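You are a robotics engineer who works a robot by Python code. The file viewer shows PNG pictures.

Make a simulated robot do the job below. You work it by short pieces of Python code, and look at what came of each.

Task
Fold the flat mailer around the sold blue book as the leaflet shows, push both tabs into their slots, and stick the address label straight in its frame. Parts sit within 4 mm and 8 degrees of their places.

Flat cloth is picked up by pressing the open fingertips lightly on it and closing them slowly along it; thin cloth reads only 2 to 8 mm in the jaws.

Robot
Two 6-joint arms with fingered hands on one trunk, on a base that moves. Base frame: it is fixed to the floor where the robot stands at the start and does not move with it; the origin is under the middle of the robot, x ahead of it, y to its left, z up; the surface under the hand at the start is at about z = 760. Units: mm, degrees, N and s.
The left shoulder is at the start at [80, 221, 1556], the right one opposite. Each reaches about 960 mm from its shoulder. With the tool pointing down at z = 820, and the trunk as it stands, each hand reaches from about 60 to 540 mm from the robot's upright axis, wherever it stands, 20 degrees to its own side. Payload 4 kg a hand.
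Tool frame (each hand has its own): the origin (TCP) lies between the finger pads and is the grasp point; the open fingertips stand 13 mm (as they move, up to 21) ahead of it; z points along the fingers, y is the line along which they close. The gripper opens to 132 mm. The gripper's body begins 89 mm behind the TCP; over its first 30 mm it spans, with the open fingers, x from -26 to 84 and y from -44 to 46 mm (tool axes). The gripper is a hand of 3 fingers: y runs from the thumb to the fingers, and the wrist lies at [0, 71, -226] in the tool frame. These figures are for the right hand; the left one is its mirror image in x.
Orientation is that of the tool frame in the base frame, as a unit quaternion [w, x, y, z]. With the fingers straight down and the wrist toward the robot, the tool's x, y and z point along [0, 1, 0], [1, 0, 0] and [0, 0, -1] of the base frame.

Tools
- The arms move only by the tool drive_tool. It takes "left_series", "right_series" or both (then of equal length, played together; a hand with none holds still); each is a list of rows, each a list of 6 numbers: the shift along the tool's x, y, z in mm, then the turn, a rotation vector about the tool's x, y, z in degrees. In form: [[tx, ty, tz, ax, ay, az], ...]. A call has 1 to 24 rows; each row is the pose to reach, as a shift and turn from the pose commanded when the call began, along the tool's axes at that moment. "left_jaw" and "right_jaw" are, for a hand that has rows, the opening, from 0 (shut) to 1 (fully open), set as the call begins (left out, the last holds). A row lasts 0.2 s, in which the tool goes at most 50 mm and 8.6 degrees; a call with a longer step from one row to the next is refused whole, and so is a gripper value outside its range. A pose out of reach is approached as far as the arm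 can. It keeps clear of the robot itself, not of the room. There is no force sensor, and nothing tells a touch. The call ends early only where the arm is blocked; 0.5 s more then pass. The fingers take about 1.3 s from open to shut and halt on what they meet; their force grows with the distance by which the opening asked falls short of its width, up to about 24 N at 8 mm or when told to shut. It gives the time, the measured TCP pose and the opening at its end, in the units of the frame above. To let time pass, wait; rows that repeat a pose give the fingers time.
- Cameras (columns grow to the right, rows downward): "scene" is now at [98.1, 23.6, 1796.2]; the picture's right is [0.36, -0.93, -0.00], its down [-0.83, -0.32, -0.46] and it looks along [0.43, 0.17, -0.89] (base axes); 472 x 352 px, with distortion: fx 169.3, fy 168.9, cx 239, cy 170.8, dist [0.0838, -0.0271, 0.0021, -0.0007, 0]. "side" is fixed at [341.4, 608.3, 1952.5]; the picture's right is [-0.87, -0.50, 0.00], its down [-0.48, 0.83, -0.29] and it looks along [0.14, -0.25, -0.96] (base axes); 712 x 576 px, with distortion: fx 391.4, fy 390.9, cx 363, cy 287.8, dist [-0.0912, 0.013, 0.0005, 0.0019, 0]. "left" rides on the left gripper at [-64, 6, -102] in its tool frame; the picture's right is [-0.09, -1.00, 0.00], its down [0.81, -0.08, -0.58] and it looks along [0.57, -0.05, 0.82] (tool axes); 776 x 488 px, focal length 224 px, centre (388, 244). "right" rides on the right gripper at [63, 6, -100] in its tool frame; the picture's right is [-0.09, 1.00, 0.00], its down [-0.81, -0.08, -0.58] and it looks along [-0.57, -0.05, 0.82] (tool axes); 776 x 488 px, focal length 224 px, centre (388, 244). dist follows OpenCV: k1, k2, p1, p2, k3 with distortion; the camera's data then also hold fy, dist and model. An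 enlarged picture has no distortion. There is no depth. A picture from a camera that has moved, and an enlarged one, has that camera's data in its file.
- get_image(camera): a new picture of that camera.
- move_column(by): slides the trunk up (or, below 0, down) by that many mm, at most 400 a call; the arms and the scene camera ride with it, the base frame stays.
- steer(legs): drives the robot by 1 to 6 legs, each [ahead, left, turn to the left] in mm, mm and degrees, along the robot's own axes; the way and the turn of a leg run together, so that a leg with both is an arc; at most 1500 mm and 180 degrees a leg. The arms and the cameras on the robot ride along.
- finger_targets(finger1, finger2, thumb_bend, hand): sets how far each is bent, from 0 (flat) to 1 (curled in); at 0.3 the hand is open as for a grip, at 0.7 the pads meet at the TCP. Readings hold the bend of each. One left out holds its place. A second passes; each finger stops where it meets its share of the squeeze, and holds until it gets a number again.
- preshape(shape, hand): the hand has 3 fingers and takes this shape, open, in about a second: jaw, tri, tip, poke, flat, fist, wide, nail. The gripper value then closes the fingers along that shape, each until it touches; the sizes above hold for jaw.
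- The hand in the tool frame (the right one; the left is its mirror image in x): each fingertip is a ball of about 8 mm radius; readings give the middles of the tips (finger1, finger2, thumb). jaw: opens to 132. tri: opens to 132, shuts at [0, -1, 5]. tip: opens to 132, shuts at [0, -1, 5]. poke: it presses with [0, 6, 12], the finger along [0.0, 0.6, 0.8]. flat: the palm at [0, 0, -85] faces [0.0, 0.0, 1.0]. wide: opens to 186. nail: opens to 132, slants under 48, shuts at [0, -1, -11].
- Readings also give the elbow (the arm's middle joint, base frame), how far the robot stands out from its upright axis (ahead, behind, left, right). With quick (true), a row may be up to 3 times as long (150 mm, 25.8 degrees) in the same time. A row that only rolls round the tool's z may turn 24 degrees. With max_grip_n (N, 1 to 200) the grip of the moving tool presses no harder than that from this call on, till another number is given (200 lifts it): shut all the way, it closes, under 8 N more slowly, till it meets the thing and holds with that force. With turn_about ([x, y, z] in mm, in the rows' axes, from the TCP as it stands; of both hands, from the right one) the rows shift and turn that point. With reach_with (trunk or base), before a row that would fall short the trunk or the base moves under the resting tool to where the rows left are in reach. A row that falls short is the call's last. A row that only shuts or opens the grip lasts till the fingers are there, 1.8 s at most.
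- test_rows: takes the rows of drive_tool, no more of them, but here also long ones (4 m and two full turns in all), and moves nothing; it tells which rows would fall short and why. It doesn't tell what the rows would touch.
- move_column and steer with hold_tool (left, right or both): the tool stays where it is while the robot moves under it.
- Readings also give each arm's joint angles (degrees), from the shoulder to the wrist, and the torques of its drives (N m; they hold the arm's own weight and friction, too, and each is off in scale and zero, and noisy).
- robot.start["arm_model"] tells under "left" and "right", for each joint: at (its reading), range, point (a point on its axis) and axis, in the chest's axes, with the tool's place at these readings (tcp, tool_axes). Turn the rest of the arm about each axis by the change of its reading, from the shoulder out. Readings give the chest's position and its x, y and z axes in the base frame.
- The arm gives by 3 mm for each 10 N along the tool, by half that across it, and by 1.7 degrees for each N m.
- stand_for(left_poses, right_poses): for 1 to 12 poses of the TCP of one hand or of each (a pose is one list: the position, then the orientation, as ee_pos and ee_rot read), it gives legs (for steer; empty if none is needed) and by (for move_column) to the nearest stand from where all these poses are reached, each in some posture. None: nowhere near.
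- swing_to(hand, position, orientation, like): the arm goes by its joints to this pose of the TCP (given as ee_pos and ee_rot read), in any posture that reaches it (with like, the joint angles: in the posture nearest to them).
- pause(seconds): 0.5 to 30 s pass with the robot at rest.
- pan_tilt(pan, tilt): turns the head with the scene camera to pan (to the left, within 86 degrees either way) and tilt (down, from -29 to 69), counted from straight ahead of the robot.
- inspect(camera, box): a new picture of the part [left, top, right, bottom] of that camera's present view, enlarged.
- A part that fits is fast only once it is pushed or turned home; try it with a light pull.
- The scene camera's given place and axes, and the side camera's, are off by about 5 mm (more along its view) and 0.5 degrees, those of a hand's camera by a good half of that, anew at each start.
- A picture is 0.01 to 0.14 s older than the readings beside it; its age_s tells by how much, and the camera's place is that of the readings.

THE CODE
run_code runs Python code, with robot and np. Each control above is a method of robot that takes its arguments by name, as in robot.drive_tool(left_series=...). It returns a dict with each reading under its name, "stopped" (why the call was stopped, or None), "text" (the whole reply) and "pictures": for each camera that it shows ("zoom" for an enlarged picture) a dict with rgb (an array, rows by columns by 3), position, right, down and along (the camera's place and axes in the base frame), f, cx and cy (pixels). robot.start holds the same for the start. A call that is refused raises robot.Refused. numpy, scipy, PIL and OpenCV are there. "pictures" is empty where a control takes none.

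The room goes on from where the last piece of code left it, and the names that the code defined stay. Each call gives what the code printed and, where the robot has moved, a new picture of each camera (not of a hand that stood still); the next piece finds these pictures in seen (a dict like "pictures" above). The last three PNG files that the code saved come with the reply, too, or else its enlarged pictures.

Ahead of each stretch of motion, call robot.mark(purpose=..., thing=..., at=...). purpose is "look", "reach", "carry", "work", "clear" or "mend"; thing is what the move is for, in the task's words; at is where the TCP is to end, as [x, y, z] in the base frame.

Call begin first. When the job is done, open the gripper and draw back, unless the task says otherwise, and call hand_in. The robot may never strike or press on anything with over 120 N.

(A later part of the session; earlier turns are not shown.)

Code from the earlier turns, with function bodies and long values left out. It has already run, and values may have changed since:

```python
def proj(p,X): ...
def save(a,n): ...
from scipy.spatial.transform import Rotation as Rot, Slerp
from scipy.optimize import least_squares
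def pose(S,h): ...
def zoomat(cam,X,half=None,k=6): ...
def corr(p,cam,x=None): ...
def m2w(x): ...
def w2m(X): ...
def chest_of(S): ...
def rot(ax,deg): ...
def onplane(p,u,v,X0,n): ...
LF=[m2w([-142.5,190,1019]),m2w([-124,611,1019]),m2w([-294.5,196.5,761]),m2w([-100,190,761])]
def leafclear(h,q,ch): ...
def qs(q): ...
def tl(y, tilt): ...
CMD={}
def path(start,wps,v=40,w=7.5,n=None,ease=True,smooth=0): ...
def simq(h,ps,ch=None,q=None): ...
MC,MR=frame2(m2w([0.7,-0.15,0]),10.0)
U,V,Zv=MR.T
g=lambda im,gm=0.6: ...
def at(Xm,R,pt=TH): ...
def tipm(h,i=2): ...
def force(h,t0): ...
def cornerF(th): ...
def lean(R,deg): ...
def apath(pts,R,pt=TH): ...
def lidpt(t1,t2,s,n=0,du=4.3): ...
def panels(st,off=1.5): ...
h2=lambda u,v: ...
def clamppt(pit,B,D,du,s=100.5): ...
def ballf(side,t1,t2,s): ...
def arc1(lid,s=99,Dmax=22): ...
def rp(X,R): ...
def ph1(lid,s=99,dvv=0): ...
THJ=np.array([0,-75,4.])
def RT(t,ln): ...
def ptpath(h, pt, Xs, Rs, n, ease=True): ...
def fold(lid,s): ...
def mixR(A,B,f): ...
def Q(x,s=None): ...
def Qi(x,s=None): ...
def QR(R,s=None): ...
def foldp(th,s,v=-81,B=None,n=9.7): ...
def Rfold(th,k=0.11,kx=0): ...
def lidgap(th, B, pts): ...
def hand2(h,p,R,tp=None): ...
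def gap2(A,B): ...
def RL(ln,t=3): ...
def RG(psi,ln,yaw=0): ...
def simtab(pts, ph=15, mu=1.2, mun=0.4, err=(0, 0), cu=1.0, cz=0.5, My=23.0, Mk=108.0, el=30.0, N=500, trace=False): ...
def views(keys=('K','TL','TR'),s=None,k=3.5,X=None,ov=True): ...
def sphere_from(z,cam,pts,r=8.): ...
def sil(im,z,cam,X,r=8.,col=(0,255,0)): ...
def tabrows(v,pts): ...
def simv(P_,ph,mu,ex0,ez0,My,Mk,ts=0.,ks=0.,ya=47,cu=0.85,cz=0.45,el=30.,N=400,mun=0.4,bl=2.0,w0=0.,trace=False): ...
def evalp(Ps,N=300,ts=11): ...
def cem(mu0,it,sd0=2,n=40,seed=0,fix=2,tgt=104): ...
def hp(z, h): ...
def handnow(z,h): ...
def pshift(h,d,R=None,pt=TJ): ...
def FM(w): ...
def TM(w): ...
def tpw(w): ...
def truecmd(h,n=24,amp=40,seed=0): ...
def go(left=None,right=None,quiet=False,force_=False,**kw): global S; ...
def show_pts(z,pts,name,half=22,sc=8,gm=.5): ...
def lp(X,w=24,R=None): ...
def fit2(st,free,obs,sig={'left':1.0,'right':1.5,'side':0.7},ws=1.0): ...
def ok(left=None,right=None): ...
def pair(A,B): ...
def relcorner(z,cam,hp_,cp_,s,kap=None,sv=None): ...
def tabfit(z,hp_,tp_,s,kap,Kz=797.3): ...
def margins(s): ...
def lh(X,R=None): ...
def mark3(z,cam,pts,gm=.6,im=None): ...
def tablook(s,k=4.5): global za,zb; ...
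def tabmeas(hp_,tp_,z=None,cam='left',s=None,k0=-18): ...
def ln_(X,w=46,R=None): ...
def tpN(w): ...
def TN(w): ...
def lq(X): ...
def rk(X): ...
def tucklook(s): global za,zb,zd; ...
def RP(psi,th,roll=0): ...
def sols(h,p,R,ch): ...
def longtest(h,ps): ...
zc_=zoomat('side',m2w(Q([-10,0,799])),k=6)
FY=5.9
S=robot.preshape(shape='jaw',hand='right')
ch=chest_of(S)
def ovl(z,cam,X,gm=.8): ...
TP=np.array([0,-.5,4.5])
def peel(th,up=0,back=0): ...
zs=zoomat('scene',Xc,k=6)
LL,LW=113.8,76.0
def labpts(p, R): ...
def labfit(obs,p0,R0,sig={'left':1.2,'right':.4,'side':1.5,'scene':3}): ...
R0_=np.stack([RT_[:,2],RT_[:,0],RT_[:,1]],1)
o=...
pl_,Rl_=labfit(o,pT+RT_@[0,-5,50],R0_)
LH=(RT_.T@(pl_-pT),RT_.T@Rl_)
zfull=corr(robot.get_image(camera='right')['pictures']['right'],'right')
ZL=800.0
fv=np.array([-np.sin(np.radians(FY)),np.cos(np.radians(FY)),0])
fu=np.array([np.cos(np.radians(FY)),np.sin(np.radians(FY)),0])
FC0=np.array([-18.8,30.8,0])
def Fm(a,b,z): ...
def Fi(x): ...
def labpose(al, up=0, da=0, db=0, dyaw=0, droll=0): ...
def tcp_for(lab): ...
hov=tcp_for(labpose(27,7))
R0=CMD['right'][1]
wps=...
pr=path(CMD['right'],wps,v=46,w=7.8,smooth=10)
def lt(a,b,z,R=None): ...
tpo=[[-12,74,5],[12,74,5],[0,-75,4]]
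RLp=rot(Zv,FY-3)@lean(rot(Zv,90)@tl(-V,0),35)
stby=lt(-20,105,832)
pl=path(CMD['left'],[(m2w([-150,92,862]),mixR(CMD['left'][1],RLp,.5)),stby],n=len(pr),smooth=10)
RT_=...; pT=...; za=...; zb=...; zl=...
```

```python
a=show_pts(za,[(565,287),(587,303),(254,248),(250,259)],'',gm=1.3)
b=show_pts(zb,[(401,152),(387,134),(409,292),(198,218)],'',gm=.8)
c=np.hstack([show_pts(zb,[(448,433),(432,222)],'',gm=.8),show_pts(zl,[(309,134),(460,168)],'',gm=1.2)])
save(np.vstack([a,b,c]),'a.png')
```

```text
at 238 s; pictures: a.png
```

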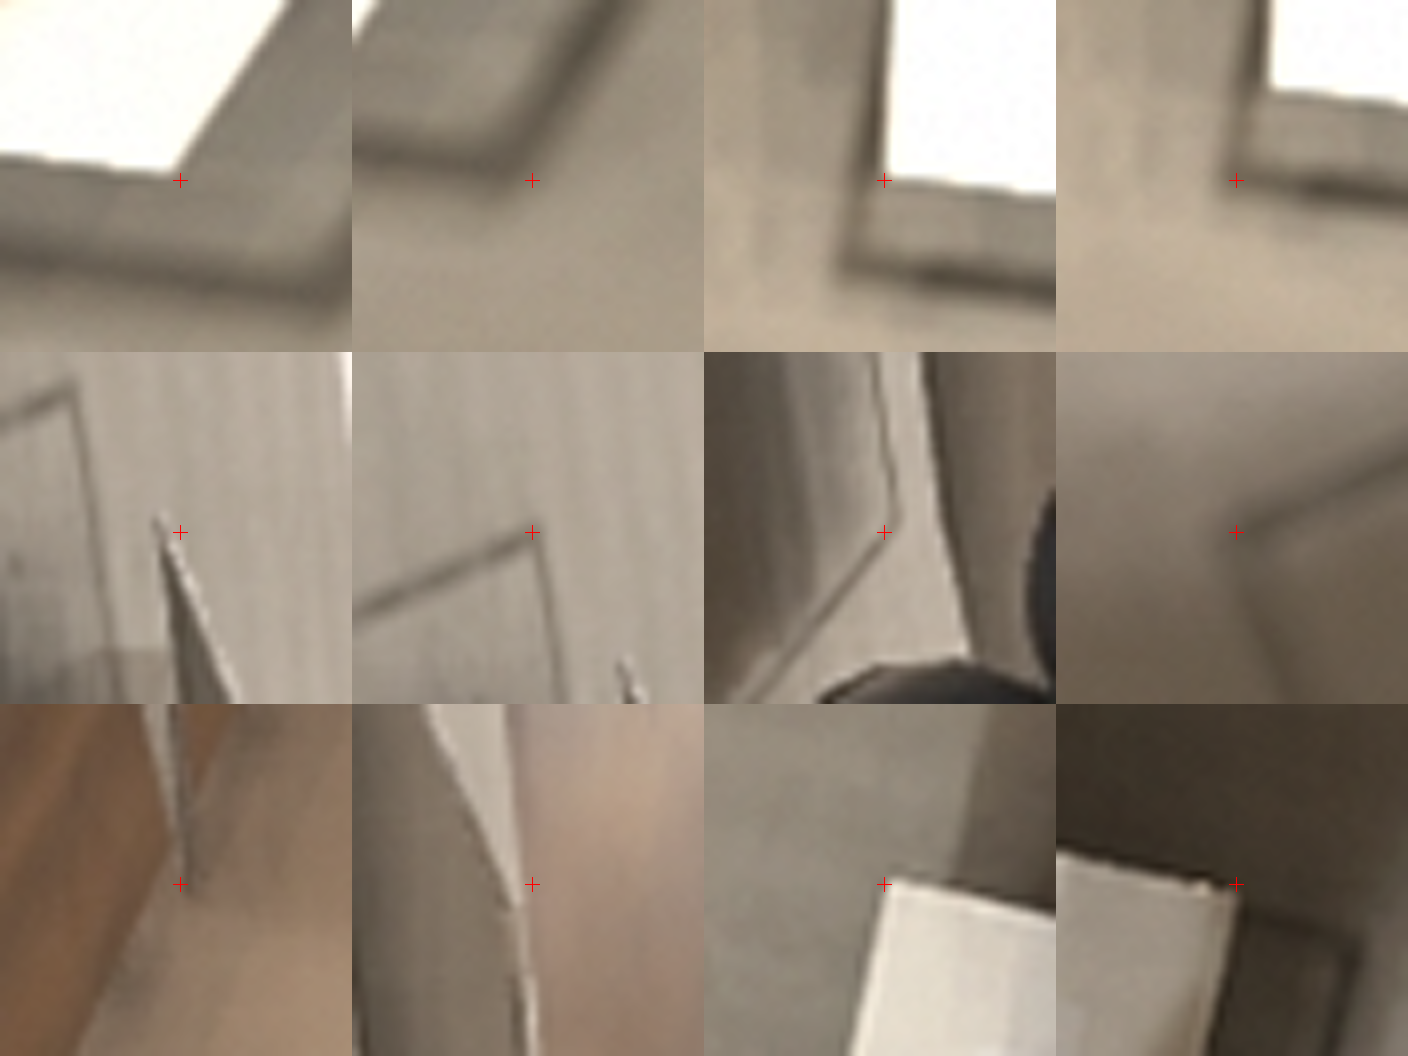

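```python
FW,FL=85.5,119.3
FK={'mp':(-1,1),'pp':(1,1),'mm':(-1,-1),'pm':(1,-1)}
def joint(obs,lab0,flat=False,sig={'left':1.5,'right':1.5,'side':1.2,'scene':3}):
    cams=sorted({o[1] for o in obs})
    def parts(x):
        Rf=rot(Zv,x[3])@rot(MR@fv,x[4]);c=m2w(Fm(0,0,800.))+x[:3]
        fr={k:c+Rf@(MR@(a*FW/2*fu+b*FL/2*fv)) for k,(a,b) in FK.items()}
        Rl=Rot.from_rotvec(np.radians(x[8:11])).as_matrix()@lab0[1];X=labpts(lab0[0]+x[5:8],Rl)
        B=np.stack([Rf@MR@fu,Rf@MR@fv,Rf@Zv],1)
        return fr,X,c,B,Rl
    def f(x):
        fr,X,c,B,Rl=parts(x);r=[];off={cc:x[11+6*i:17+6*i] for i,cc in enumerate(cams)}
        for z,cam,k,u,v in obs:
            zc=corr(z,cam);Y=(fr[k] if k in FK else X[k]);Y=zc['position']+Rot.from_rotvec(np.radians(off[cam][3:])).apply(Y-zc['position'])+off[cam][:3]
            r+=list((proj(zc,Y)-[u+.5,v+.5])*((Y-zc['position'])@zc['along'])/zc['f']/(.3 if cam in('left','right') else .45))
        pri=[np.r_[off[cc][:3]/sig[cc],off[cc][3:]/(.3 if cc in('left','right') else .03)] for cc in cams]
        ex=((X-c)@B[:,2]-.5)/.3 if flat else []
        return np.r_[r,np.concatenate(pri),x[2]/1.,x[4]/.5,ex,x[:11]*1e-3]
    s=least_squares(f,np.zeros(11+6*len(cams)));fr,X,c,B,Rl=parts(s.x)
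    print('res',np.round(s.fun[:2*len(obs)],1),{cc:np.round(s.x[11+6*i:14+6*i]@MR,1).tolist() for i,cc in enumerate(cams)})
    print('frame centre',np.round(Fi(w2m(c)),1),'yaw',round(s.x[3],1),'tilt',round(s.x[4],2));Y=(X-c)@B;print('label corners in frame',np.round(Y,1).tolist(),'centre',np.round(Y.mean(0),1),'yaw',round(np.degrees(np.arctan2((Y[1]-Y[0]+Y[2]-Y[3])[1],(Y[1]-Y[0]+Y[2]-Y[3])[0])),1))
    return Y,c,B,(X.mean(0),Rl)
o=[(za,'left',0,564,286.2),(za,'left','mp',584,301),(za,'left',1,254,247.3),(za,'left','pp',250.3,258.3),
(zb,'right',0,398.3,150),(zb,'right','mp',387.5,134.5),(zb,'right','pp',410.5,290.5),(zb,'right','mm',197.5,218),(zb,'right',2,448.3,434),(zb,'right',3,429.5,224.5),
(zl,'side',2,309,133.3),(zl,'side',3,460,168),(zl,'side','mm',475,175)]
Y,c,B,labm=joint(o,(pT+RT_@LH[0],RT_@LH[1]))
```

```text
res [-0.8 -0.4  0.7  0.1  1.  -0.1 -0.9  0.2  0.5 -0.6 -0.3 -0.6 -0.3  0.8  0.3 -0.1  0.6 -0.3 -0.5  0.8  0.2 -1.1  0.   1.  -0.2  0.2] {'left': [-0.2, 0.6, 0.5], 'right': [-0.4, -0.0, -1.9], 'side': [0.4, -0.3, 0.1]}
frame centre [  0.3  -0.6 799.4] yaw -0.2 tilt -0.02
label corners in frame [[-36.3, 56.3, 6.4], [39.7, 55.7, 5.8], [39.3, -45.5, 58.0], [-36.7, -44.9, 58.5]] centre [ 1.5  5.4 32.2] yaw -0.5
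at 238 s; pictures: none, as the robot has not moved
```

```python
FC0=w2m(c)*[1,1,0];FY=5.7
fv=np.array([-np.sin(np.radians(FY)),np.cos(np.radians(FY)),0]);fu=np.array([np.cos(np.radians(FY)),np.sin(np.radians(FY)),0])
p0,R0=CMD['right'];Efar=labpts(*labm)[:2].mean(0);Rz_=rot(Zv,0.5)
def rsh(f): 
    Rr=rot(Zv,.5*f);return (Efar+Rr@(p0-Efar)+f*(MR@(-2.0*fu+0.8*fv)+[0,0,-6.2]),Rr@R0)
pr=[rsh(.35),rsh(.75),rsh(1)]
pl=[lt(-14,88,831),lt(-5,66,827),lt(0,54,821),lt(0,52.3,815),lt(0,52.3,811),lt(0,52.3,808.7)]
T0L=np.array(S['left_joint torques'])
print([round(gap2(hand2('left',*a,tpo),hand2('right',*pr[-1]))) for a in pl])
robot.mark(purpose='carry',thing='address label',at=list(map(float,pr[-1][0])))
go(left=pl,right=pr)
print(Fi(tipm('left')),Fi(tipm('right')),force('left',T0L)[:3]@MR)
zb=zoomat('right',m2w(Fm(0,15,812)),k=2.2);za=zoomat('left',m2w(Fm(0,45,803)),k=2)
save(g(zb['rgb'],.9),'a.png');save(g(za['rgb'],1.1),'b.png')
```

```text
[83, 65, 54, 48, 45, 43]
left m [ 36.8  84.7 858.3] err [ 1.3 -0.6  3.3] ang 1.4 w 131.3 q [6, 10, 89, -1, -105, -3] tips [[-13.0, 73.9, 4.8], [11.8, 73.3, 4.9], [0.4, -74.0, 4.4]]
right m [-15.1 -10.  846.8] err [ 0.4 -1.7 -1.1] ang 0.4 w 0.6 q [-24, 26, 49, 31, -69, -82] tips [[12.2, 7.6, 4.0], [-12.1, 7.0, 3.8], [0.6, -4.7, 2.9]]
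t 239.4 stopped None chest [-4.0, 75.3, 1431.6] base [-4.5, 75.3, 9.8]
[  1.3  52.6 813.6] [ -1.3 -39.3 841.4] [ 0.9 -2.2 -9.6]
at 239 s; pictures: scene, right, left, side, a.png, b.png
```

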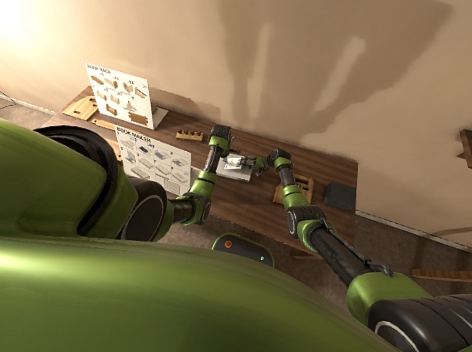

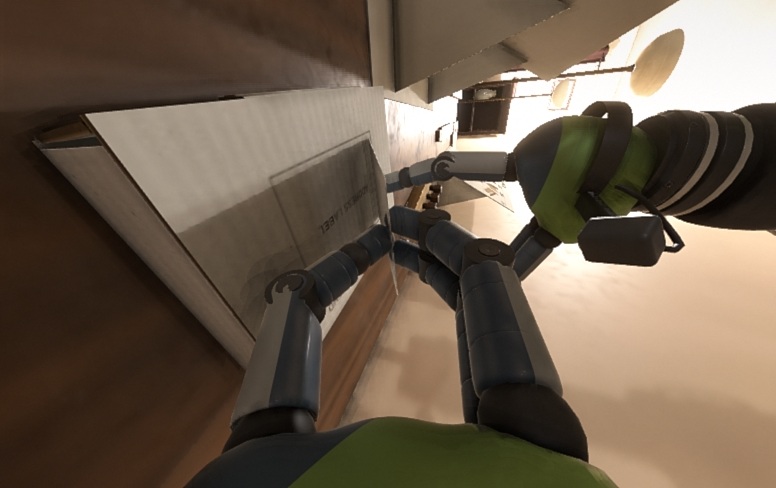

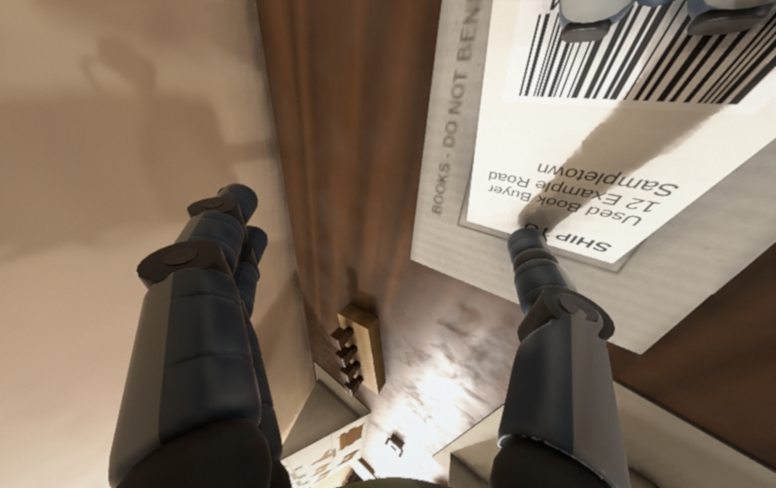

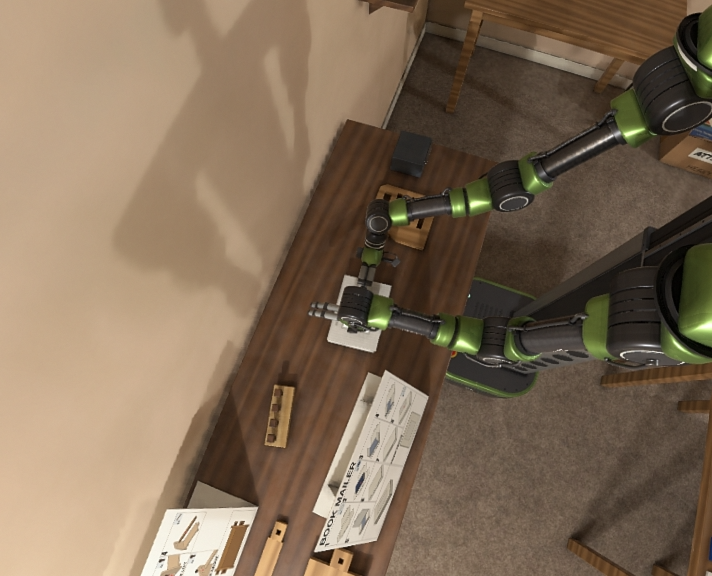

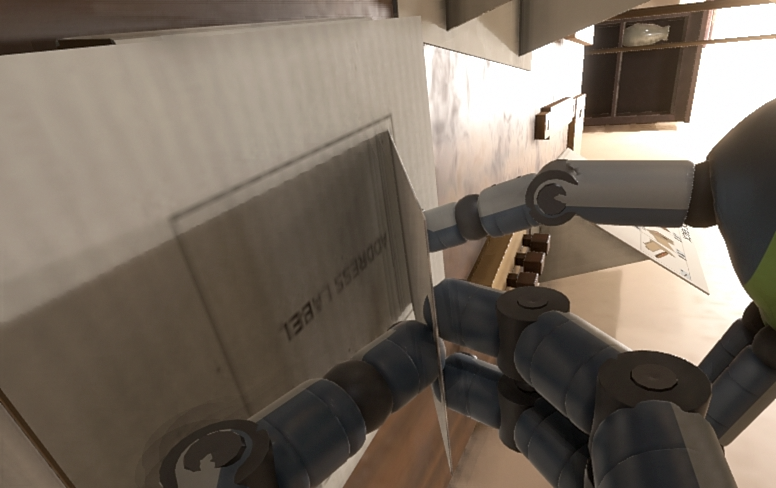

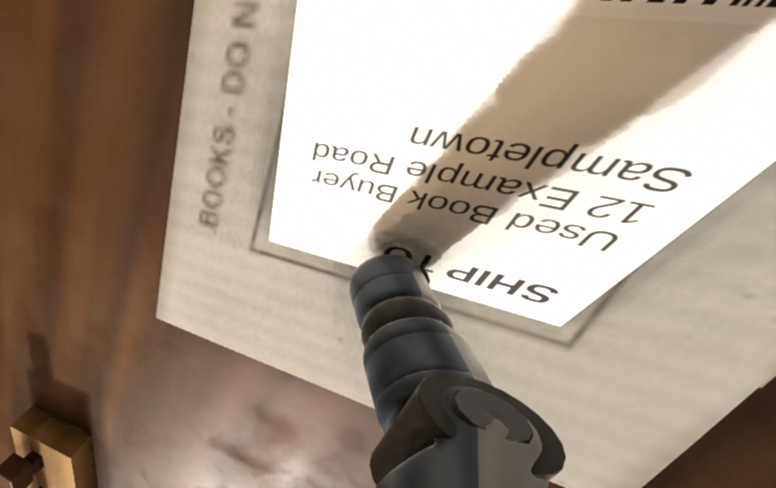

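```python
def onlid(z,cam,u,v,zz=799.6): return Fi(w2m(onplane(corr(z,cam),u+.5,v+.5,np.array([0,0,zz]),Zv)))
A_=[onlid(za,'left',*p_) for p_ in [(252,249),(569,345)]];B_=[onlid(za,'left',*p_,800.2) for p_ in [(269,241),(561,326)]]
print(np.round(A_,1),np.round(B_,1),'label edge - frame edge',np.round(np.mean(B_,0)-np.mean(A_,0),1))
save(show_pts(za,[(252,249),(269,241),(561,326),(569,345)],'',gm=1.3),'a.png')
```

```text
[[ 41.8  60.8 799.6]
 [-42.9  60.7 799.6]] [[ 36.9  55.9 800.2]
 [-38.9  55.9 800.2]] label edge - frame edge [-0.5 -4.8  0.6]
at 239 s; pictures: a.png
```

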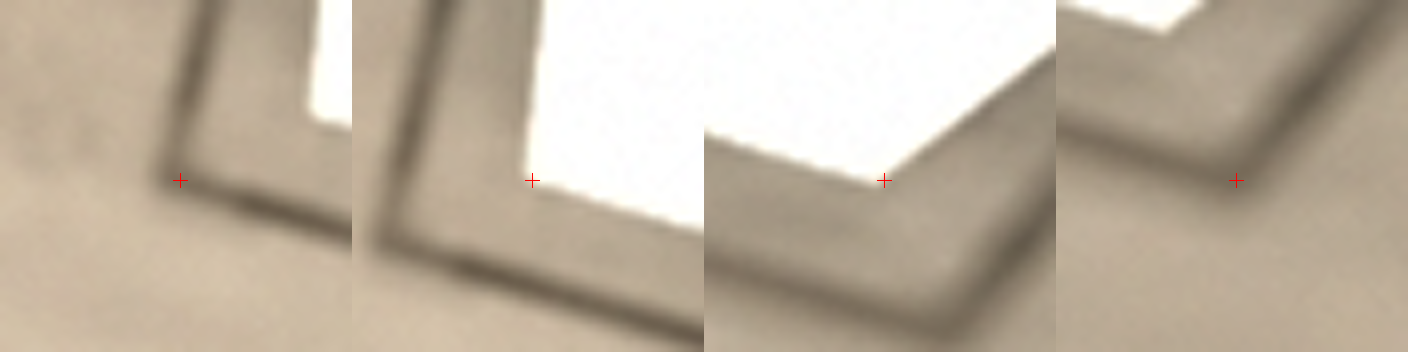

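```python
PB=np.array([0,-14.,4.]);R0=CMD['right'][1];ax_=MR@fu
print(Fi(w2m(CMD['right'][0]+R0@PB)),'pitch',np.degrees(np.arcsin(-R0[2,2])))
a0=Fi(w2m(CMD['right'][0]+R0@PB))[0]
def rr(b,z,dth): return at(Fm(a0,b,z),rot(ax_,-dth)@R0,PB)
print('check pitch',np.degrees(np.arcsin(-rr(0,0,20)[1][2,2])))
pr=[rr(-41.5,833.5,1),rr(-43,829,6),rr(-45,823,12),rr(-47.5,817.5,17),rr(-51,814.5,20),rr(-57,814,21),rr(-66,815,21),rr(-82,822,21),rr(-105,838,21),rr(-118,848,21)]
pl=[lt(0,b,z) for b,z in [(52.3,808.7),(52.6,808.7),(53.2,808.5),(53.8,808.3),(54.2,808.2),(54.2,808.2)]]
print([round((p+R@[0,-42,-43.3])[2]-13.5-799.6,1) for p,R in pr])
robot.mark(purpose='clear',thing='address label',at=list(map(float,pr[-1][0])))
go(left=pl,right=pr,right_jaw=10/132)
print(Fi(tipm('left')),Fi(tipm('right')),force('left',T0L)[:3]@MR)
zb=zoomat('right',m2w(Fm(0,-5,803)),k=2.6);za=zoomat('left',m2w(Fm(0,35,803)),k=1.6);zl=zoomat('side',m2w(Fm(0,0,800)),k=6)
save(g(zb['rgb'],.9),'a.png');save(g(za['rgb'],1.1),'b.png');save(zl['rgb'],'c.png')
```

```text
[ -1.  -39.7 833.4] pitch 19.886053189310537
check pitch 39.88539466247195
[np.float64(11.1), np.float64(11.4), np.float64(11.1), np.float64(10.4), np.float64(10.2), np.float64(10.7), np.float64(11.7), np.float64(18.7), np.float64(34.7), np.float64(44.7)]
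left m [ 34.4  86.6 855.2] err [-0.8 -0.7  0.7] ang 0.7 w 131.8 q [6, 9, 90, 0, -104, -3] tips [[-13.0, 73.9, 4.8], [11.8, 73.3, 4.9], [-0.4, -76.0, 4.6]]
right m [ -6.3 -82.  860.4] err [ 1.9 -0.9 -0.8] ang 0.3 w 10.1 q [-23, 23, 68, 9, -88, -73] tips [[12.2, 13.1, 4.8], [-11.5, 12.3, 5.1], [-0.7, -14.1, 3.8]]
t 242.0 stopped None chest [-3.6, 75.3, 1431.5] base [-4.5, 75.3, 9.8]
[ -1.9  53.6 808.5] [   1.5 -119.3  847.3] [ 0.2  0.4 -3.1]
at 242 s; pictures: scene, right, side, a.png, b.png, c.png
```

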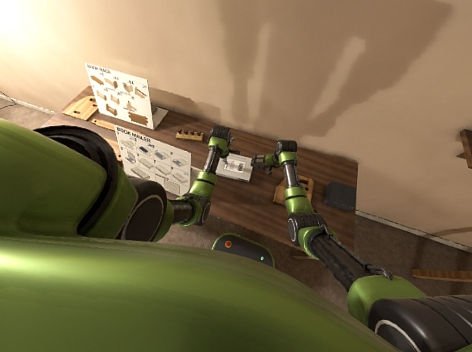

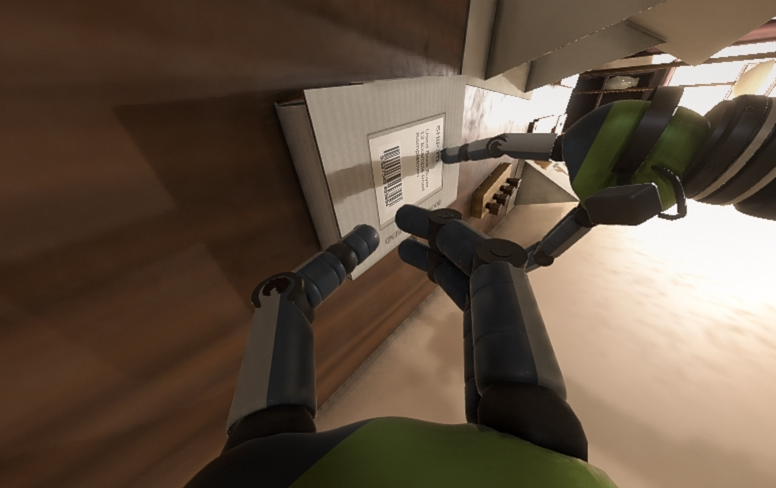

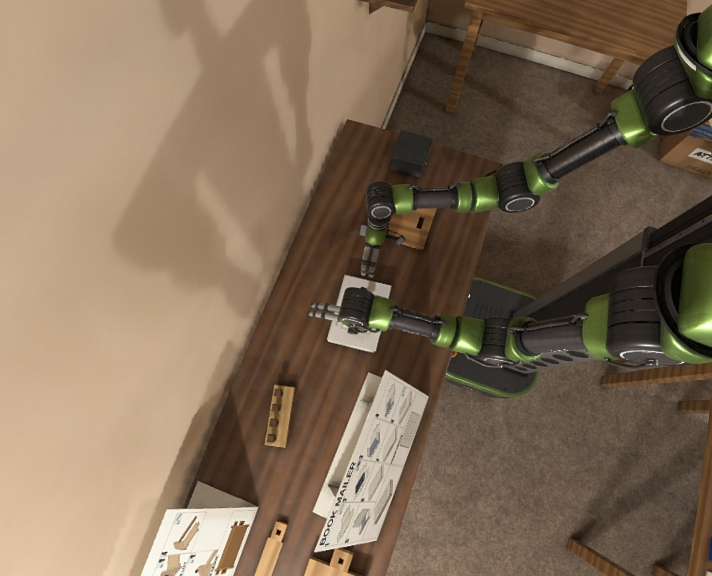

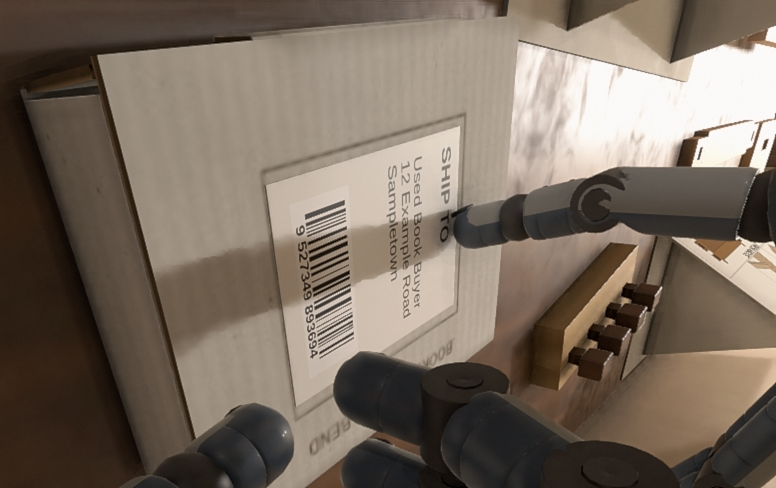

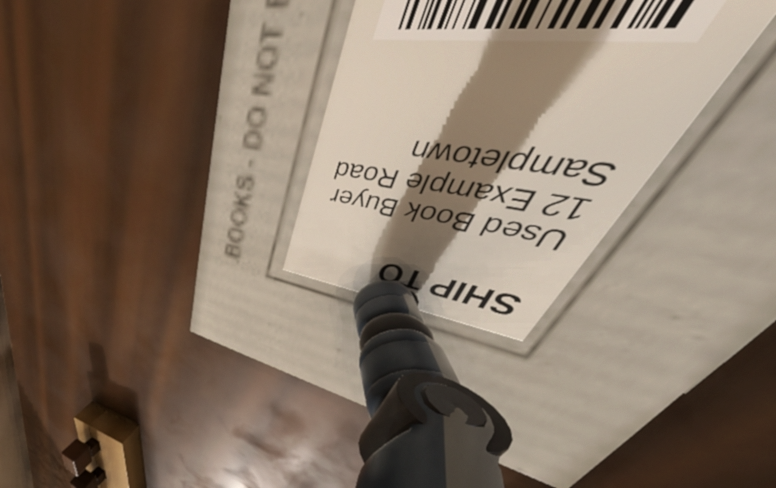

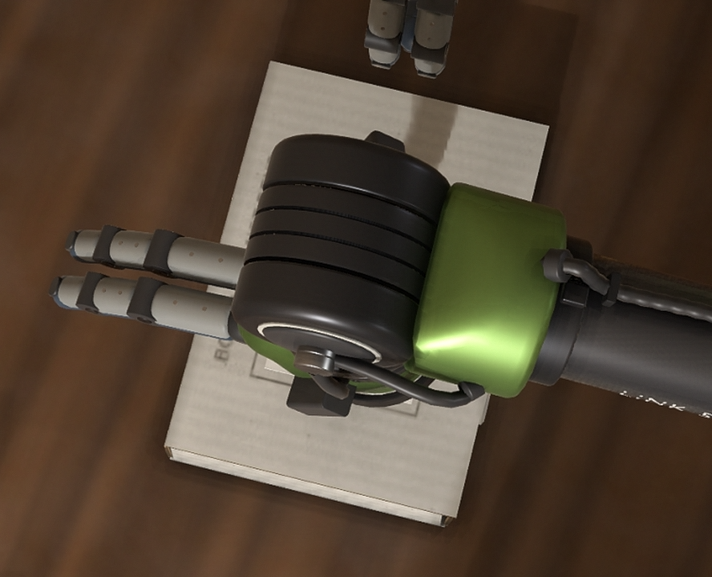

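```python
save(np.vstack([show_pts(zb,[(265,183),(297,405),(460,126),(297,417)],'',gm=1.1),show_pts(za,[(283,270),(267,275),(523,342),(527,354)],'',gm=1.2)]),'a.png')
o=[(za,'left',0,523,342),(za,'left','mp',527,354),(za,'left',1,283,270),(za,'left','pp',267,275),
(zb,'right',0,460,126),(zb,'right','mp',465,115),(zb,'right','pp',458,312),(zb,'right','mm',262,173),(zb,'right','pm',297,417),(zb,'right',2,297,405),(zb,'right',3,265,183)]
Y,c,B,labm=joint(o,labpose(0),flat=True)
```

```text
res [-0.3 -1.6  0.   1.4  0.5 -0.2 -0.2  0.2 -0.  -0.3 -0.3 -0.3 -0.7 -0.1  0.1 -1.1 -0.1  2.3  0.  -1.1  1.3  0.5] {'left': [-0.5, 0.4, 1.2], 'right': [0.5, -0.4, -2.7]}
frame centre [ -0.6   0.6 799.3] yaw -0.1 tilt -0.55
label corners in frame [[-39.4, 54.9, 0.6], [36.6, 54.8, 0.7], [36.6, -59.0, 0.4], [-39.4, -58.9, 0.4]] centre [-1.4 -2.   0.5] yaw -0.0
at 242 s; pictures: a.png
```

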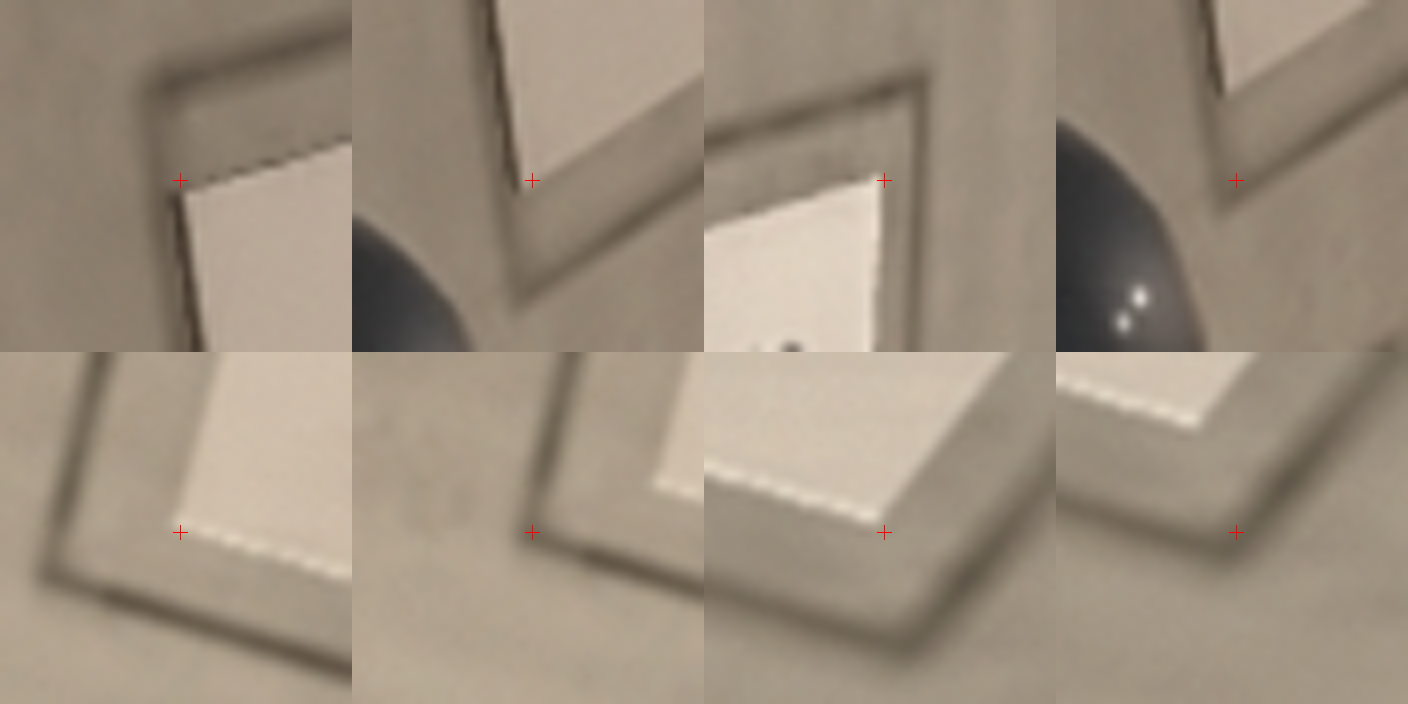

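```python
pl=[lt(.8,55.8,807.8),lt(1.8,57.4,807.8)]
robot.mark(purpose='carry',thing='address label',at=list(map(float,pl[-1][0])))
go(left=pl)
print(Fi(tipm('left')),force('left',T0L)[:3]@MR)
zb0,za0=zb,za
zb=zoomat('right',m2w(Fm(0,-5,803)),k=2.6);za=zoomat('left',m2w(Fm(0,35,803)),k=1.6)
save(np.vstack([show_pts(zb,[(265,183),(297,405),(460,126),(297,417)],'',gm=1.1),show_pts(za,[(283,270),(267,275),(523,342),(527,354)],'',gm=1.2)]),'a.png')
```

```text
left m [ 37.   88.5 855.4] err [ 0.3 -2.   1.3] ang 1.1 w 131.8 q [7, 10, 89, 0, -105, -4] tips [[-13.0, 73.9, 4.8], [11.8, 73.3, 4.9], [-0.4, -76.0, 4.6]]
t 243.1 stopped None chest [-2.9, 74.9, 1430.5] base [-4.5, 75.2, 9.7]
[  0.5  54.9 809.2] [ 2.4  2.1 -6.2]
at 243 s; pictures: scene, side, a.png
```

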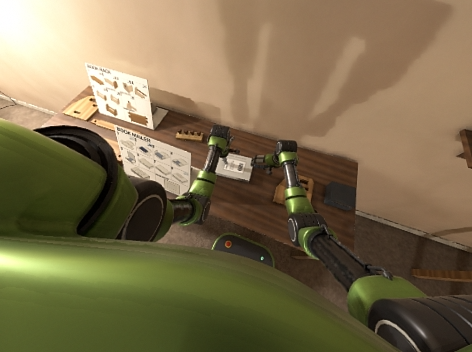

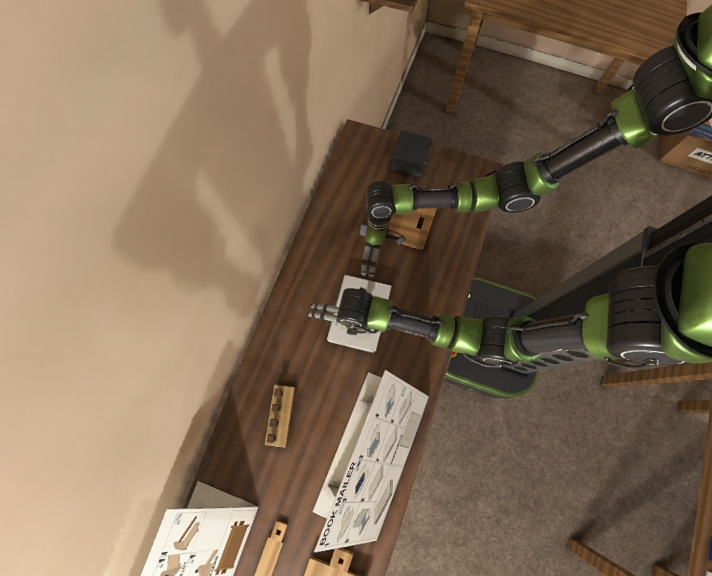

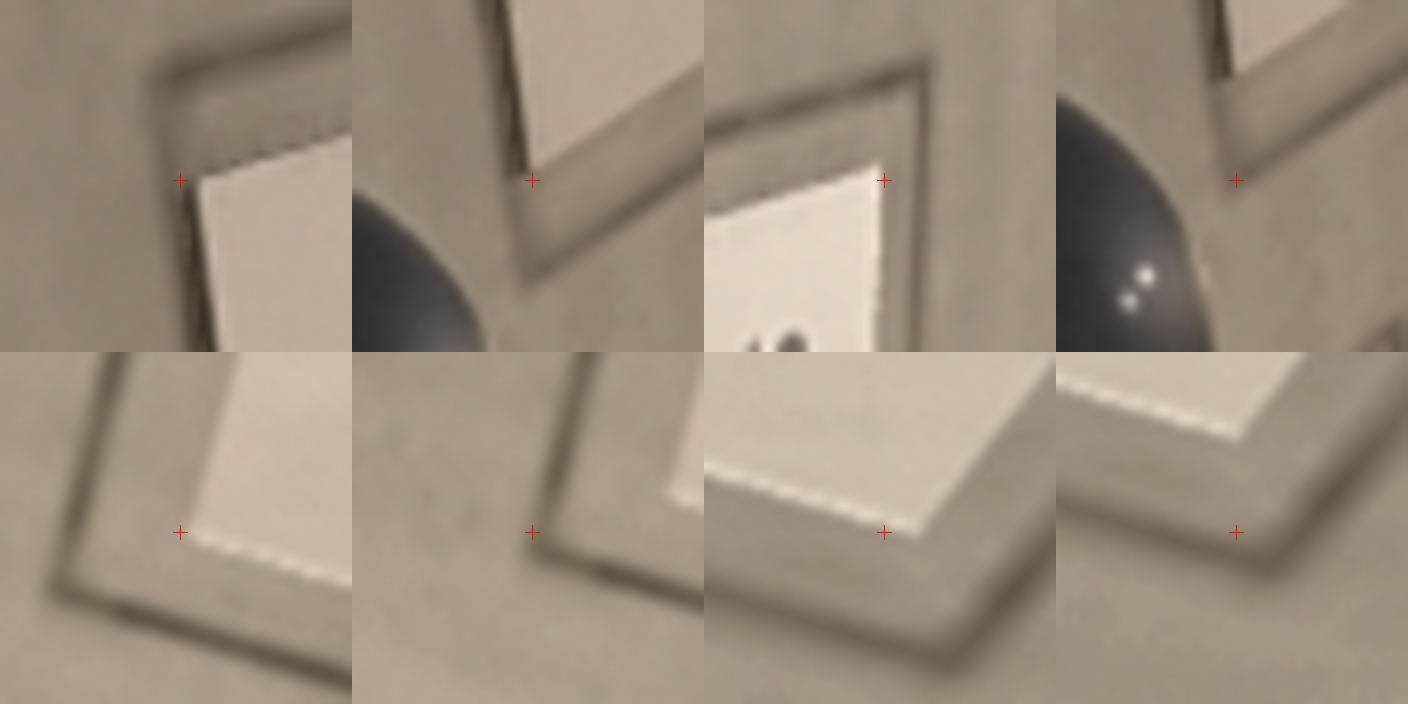

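```python
zq=corr(zc_,'side')
Ld=np.array([onlid(zc_,'side',*p_,799.3) for p_ in [(246.5,56.5),(140,442),(432.5,514)]]);Fq=np.array([onlid(zc_,'side',*p_,799.3) for p_ in [(286,149),(446.5,188),(393,412.5),(227,372)]])
print(np.round(Ld,1),np.round(Fq,1))
print('a margins far/near',Ld[:2,0].mean()-Fq[[0,3],0].mean(),Fq[[1,2],0].mean()-Ld[2,0],'b margins left/right',Ld[1:,1].mean()-Fq[[2,3],1].mean(),Fq[[0,1],1].mean()-Ld[0,1])
o=[(za,'left',0,527,342),(za,'left','mp',531,357),(za,'left',1,284,271),(za,'left','pp',268,276.5),
(zb,'right',0,459.7,124),(zb,'right','mp',465,112),(zb,'right','mm',262.5,171),(zb,'right','pm',296,417.5),(zb,'right',2,297,404),(zb,'right',3,267,183)]
Y,c,B,labm=joint(o,labpose(0),flat=True)
z9=zoomat('right',m2w(Fm(-20,-57,800)),k=6);save(g(z9['rgb'],.9),'a.png')
```

```text
[[  75.  -104.2  799.3]
 [  75.5  103.7  799.3]
 [ -73.7  103.7  799.3]] [[ 42.6 -60.4 799.3]
 [-42.4 -59.8 799.3]
 [-43.   59.4 799.3]
 [ 42.5  59.3 799.3]]
a margins far/near 32.70596868349594 30.9644334963673 b margins left/right 44.316329327433 44.0477417510734
res [-0.4 -0.3  0.4  0.2  0.3 -0.1 -0.4  0.   0.  -0.4 -0.2  0.3  0.2 -0.4  0.2  0.4 -0.3 -0.2  0.3  0.3] {'left': [-0.1, 0.9, -0.1], 'right': [0.1, -0.9, -1.0]}
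frame centre [ -0.5   1.  799.5] yaw -0.0 tilt -0.04
label corners in frame [[-39.2, 54.9, 0.5], [36.8, 54.9, 0.6], [36.8, -58.9, 0.5], [-39.2, -58.9, 0.5]] centre [-1.2 -2.   0.5] yaw 0.0
at 243 s; pictures: a.png
```

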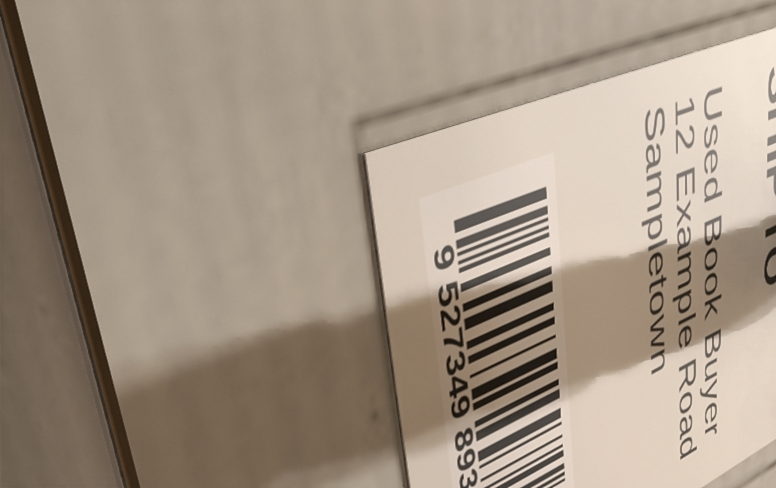

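```python
RLn=rot(Zv,FY-3)@lean(rot(Zv,90)@tl(-V,0),28);PN=np.array([0,-31,-12.])
def lnail(a,b,z): return at(Fm(a,b,z),RLn,PN)
pl=[lt(.5,55,812),lt(0,52,820),lt(-4,42,829,mixR(RLp,RLn,.2))]
p0,R0=CMD['right']
pr=[(p0+MR@np.array(d,float),R0) for d in ([-6,-14,10],[-22,-42,32],[-40,-70,52])]
robot.mark(purpose='reach',thing='address label',at=list(map(float,lnail(0,0,803)[0])))
go(left=pl,right=pr,right_jaw=60/132)
Pn=lnail(0,0,822);print(Fi(w2m(CMD['left'][0])),Fi(w2m(Pn[0])))
zb=zoomat('right',m2w(Fm(0,-5,803)),k=3.5);save(g(zb['rgb'],.9),'a.png')
```

```text
left m [ 35.3  74.2 872.2] err [ 1.7 -0.5 -1.6] ang 0.4 w 131.8 q [5, 10, 92, 0, -108, -2] tips [[-13.0, 73.9, 4.8], [11.8, 73.3, 4.9], [0.3, -75.0, 4.4]]
right m [ -48.1 -151.5  911.3] err [ 0.1 -0.4 -1.9] ang 0.5 w 59.6 q [-17, 12, 91, 9, -102, -77] tips [[11.1, 38.1, 5.6], [-11.3, 38.3, 5.0], [-0.2, -38.5, 4.0]]
t 244.7 stopped None chest [-3.7, 75.4, 1432.1] base [-4.5, 75.3, 9.7]
[ 56.2  39.  873.8] [ 33.   -1.7 826. ]
at 245 s; pictures: scene, right, left, side, a.png
```

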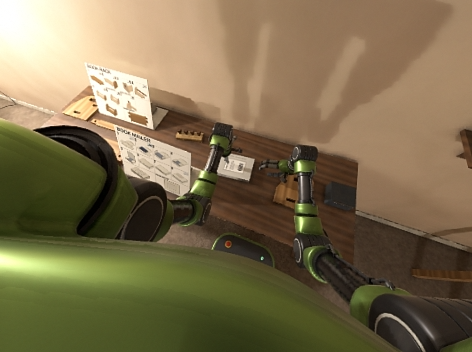

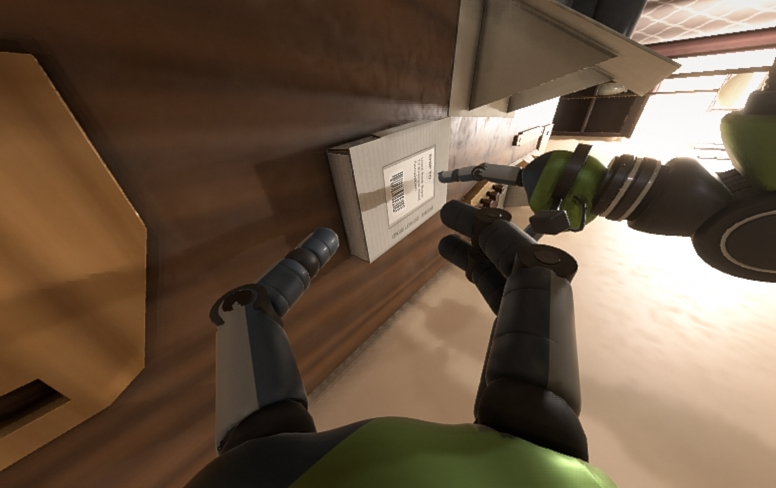

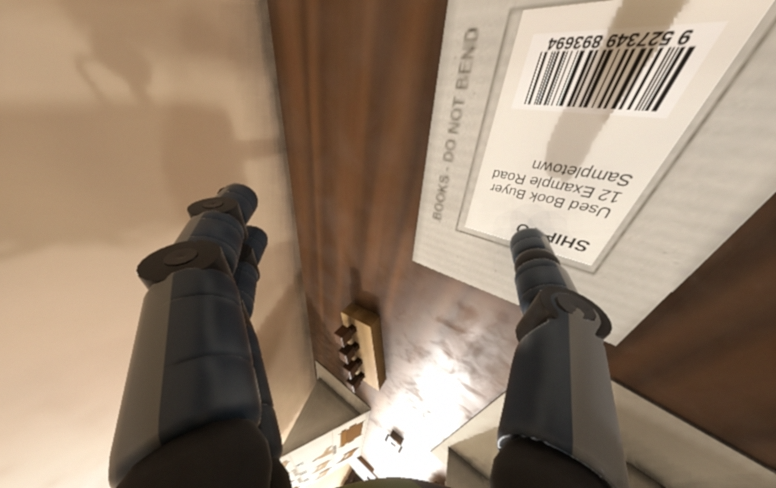

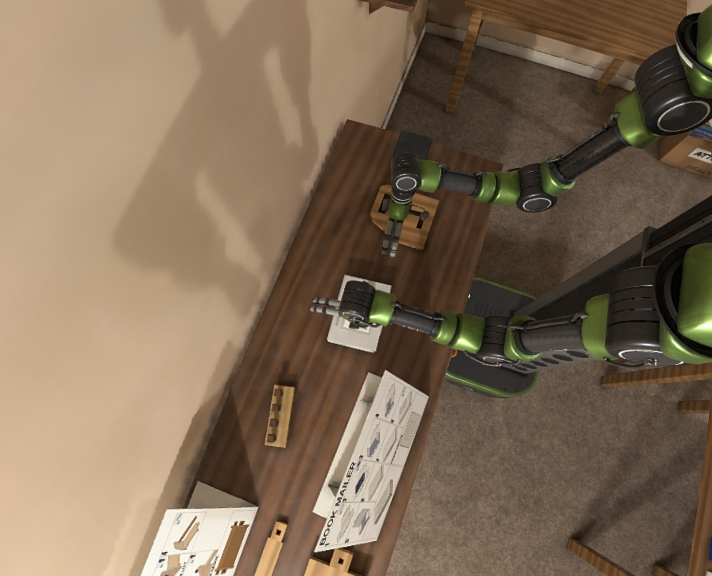

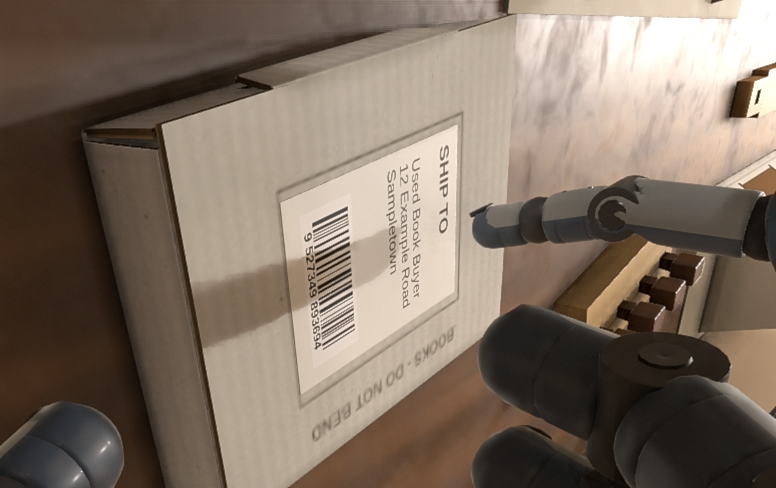

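```python
print(PN, THJ, Fi(tipm('left')), Fi(tipm('left',0)), Fi(tipm('left',1)))
for c in ['scene','side','left','right']:
    p=robot.get_image(camera=c)['pictures'][c]
    save(p['rgb'],c+'_now.png')
z1=zoomat('side',m2w(Fm(0,0,800)),k=5)
z2=zoomat('scene',m2w(Fm(0,0,800)),k=5)
save(z1['rgb'],'z1.png');save(z2['rgb'],'z2.png')
save(robot.get_image(camera='left')['pictures']['left']['rgb'],'l.png')
```

```text
[  0. -31. -12.] [  0. -75.   4.] [ -2.3  41.5 827.3] [121.4  22.3 908.9] [122.2  47.1 908.4]
at 245 s; pictures: z1.png, z2.png, l.png
```

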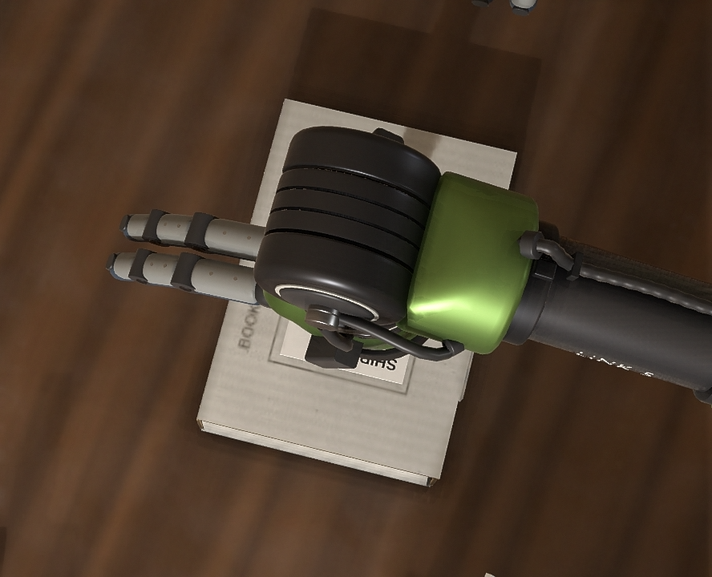

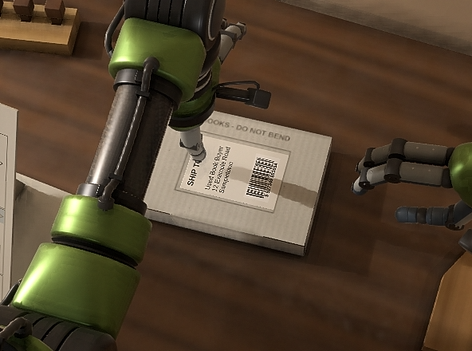

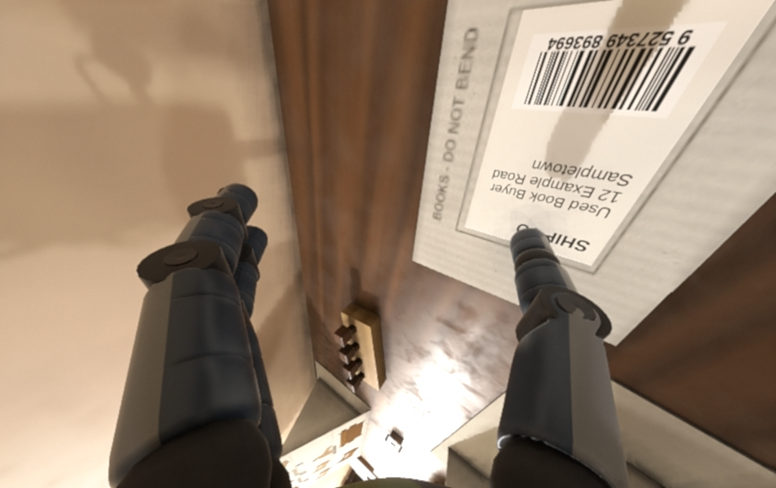

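```python
import glob,os
print([f for f in sorted(glob.glob('*.png'),key=os.path.getmtime)][:40])
print(LF)
c=(np.array(LF[1])+np.array(LF[2]))/2
z=zoomat('scene',c,k=3);save(z['rgb'],'z1.png')
# planned stroke
st=CMD['left']
p1=[ (st[0]+(lnail(0,0,826)[0]-st[0])*f, mixR(st[1],RLn,f)) for f in (0.1,0.3,0.55,0.8,0.95,1.0)]
p2=[lnail(0,0,z) for z in (816,810,806,803,803,803)]
print(ok(p1+p2))
for ps in (p1,p2):
    for (p,R),(q,e) in zip(ps,simq('left',ps)):
        print(np.round(Fi(w2m(p)),1),np.round(Fi(w2m(p+R@THJ)),1),np.round(Fi(w2m(p+R@PN)),1),np.round(q,0),round(leafclear('left',q,chest_of(S))))
```

```text
['leaf.png', 'e.png', 's.png', 'h.png', 'm.png', 'loc.png', 'b.png', 'c.png', 'a.png', 'scene_now.png', 'side_now.png', 'left_now.png', 'right_now.png', 'z1.png', 'z2.png', 'l.png']
[array([ 335.1,  514.9, 1019. ]), array([ 279.5,  932.6, 1019. ]), array([184.3, 494.6, 761. ]), array([376.9, 522.3, 761. ])]
OK
[ 53.9  34.9 869.4] [ -6.8  38.  825.2] [ 21.4  36.6 862.6] [   4.   10.    0.   90.   -0. -108.   -1.] 102
[ 49.2  26.8 860.7] [-12.3  29.9 817.6] [ 16.6  28.4 854.5] [   3.   10.    0.   89.   -0. -108.   -0.] 106
[ 43.4  16.6 849.7] [-19.1  19.8 808.2] [ 10.7  18.3 844.3] [   2.   10.    0.   88.    0. -107.    1.] 111
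[ 37.6   6.4 838.7] [-25.9   9.7 798.7] [  4.7   8.1 834.1] [   1.   10.    0.   86.    0. -107.    3.] 117
[ 34.1   0.3 832.2] [-29.9   3.7 793.1] [  1.2   2.  828. ] [  -0.   10.    0.   85.    1. -107.    3.] 121
[ 33.   -1.7 830. ] [-31.3   1.6 791.2] [  0.   0. 826.] [  -1.   10.    0.   84.    1. -107.    4.] 122
[ 33.   -1.7 820. ] [-31.3   1.6 781.2] [  0.   0. 816.] [  -1.   10.    0.   83.    1. -105.    4.] 121
[ 33.   -1.7 814. ] [-31.3   1.6 775.2] [  0.   0. 810.] [  -1.   11.    0.   82.    1. -104.    4.] 120
[ 33.   -1.7 810. ] [-31.3   1.6 771.2] [  0.   0. 806.] [  -1.   11.    0.   81.    1. -104.    4.] 120
[ 33.   -1.7 807. ] [-31.3   1.6 768.2] [  0.   0. 803.] [  -1.   11.    0.   80.    1. -103.    4.] 119
[ 33.   -1.7 807. ] [-31.3   1.6 768.2] [  0.   0. 803.] [  -1.   11.    0.   80.    1. -103.    4.] 119
[ 33.   -1.7 807. ] [-31.3   1.6 768.2] [  0.   0. 803.] [  -1.   11.    0.   80.    1. -103.    4.] 119
at 245 s; pictures: scene, side, z1.png
```

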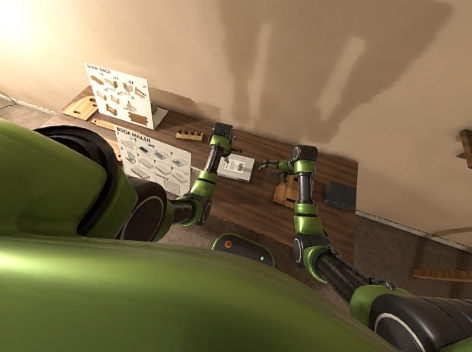

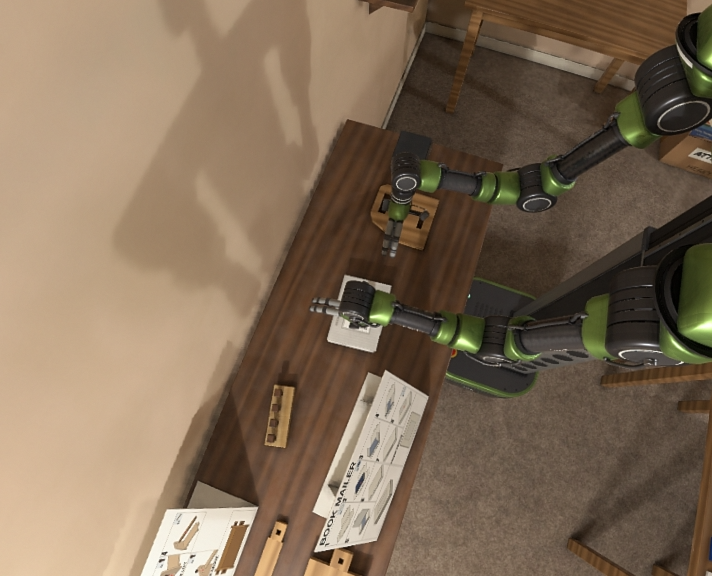

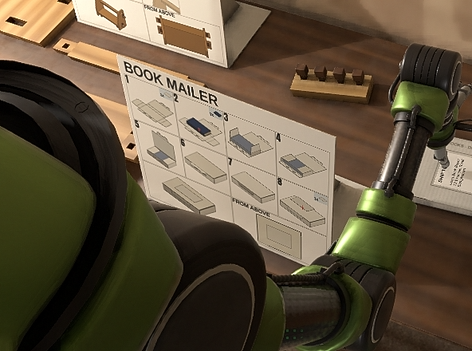

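View leaf.png

```text
The path leaf.png is not an absolute path, it should start with `/`. Maybe you meant /leaf.png?
```

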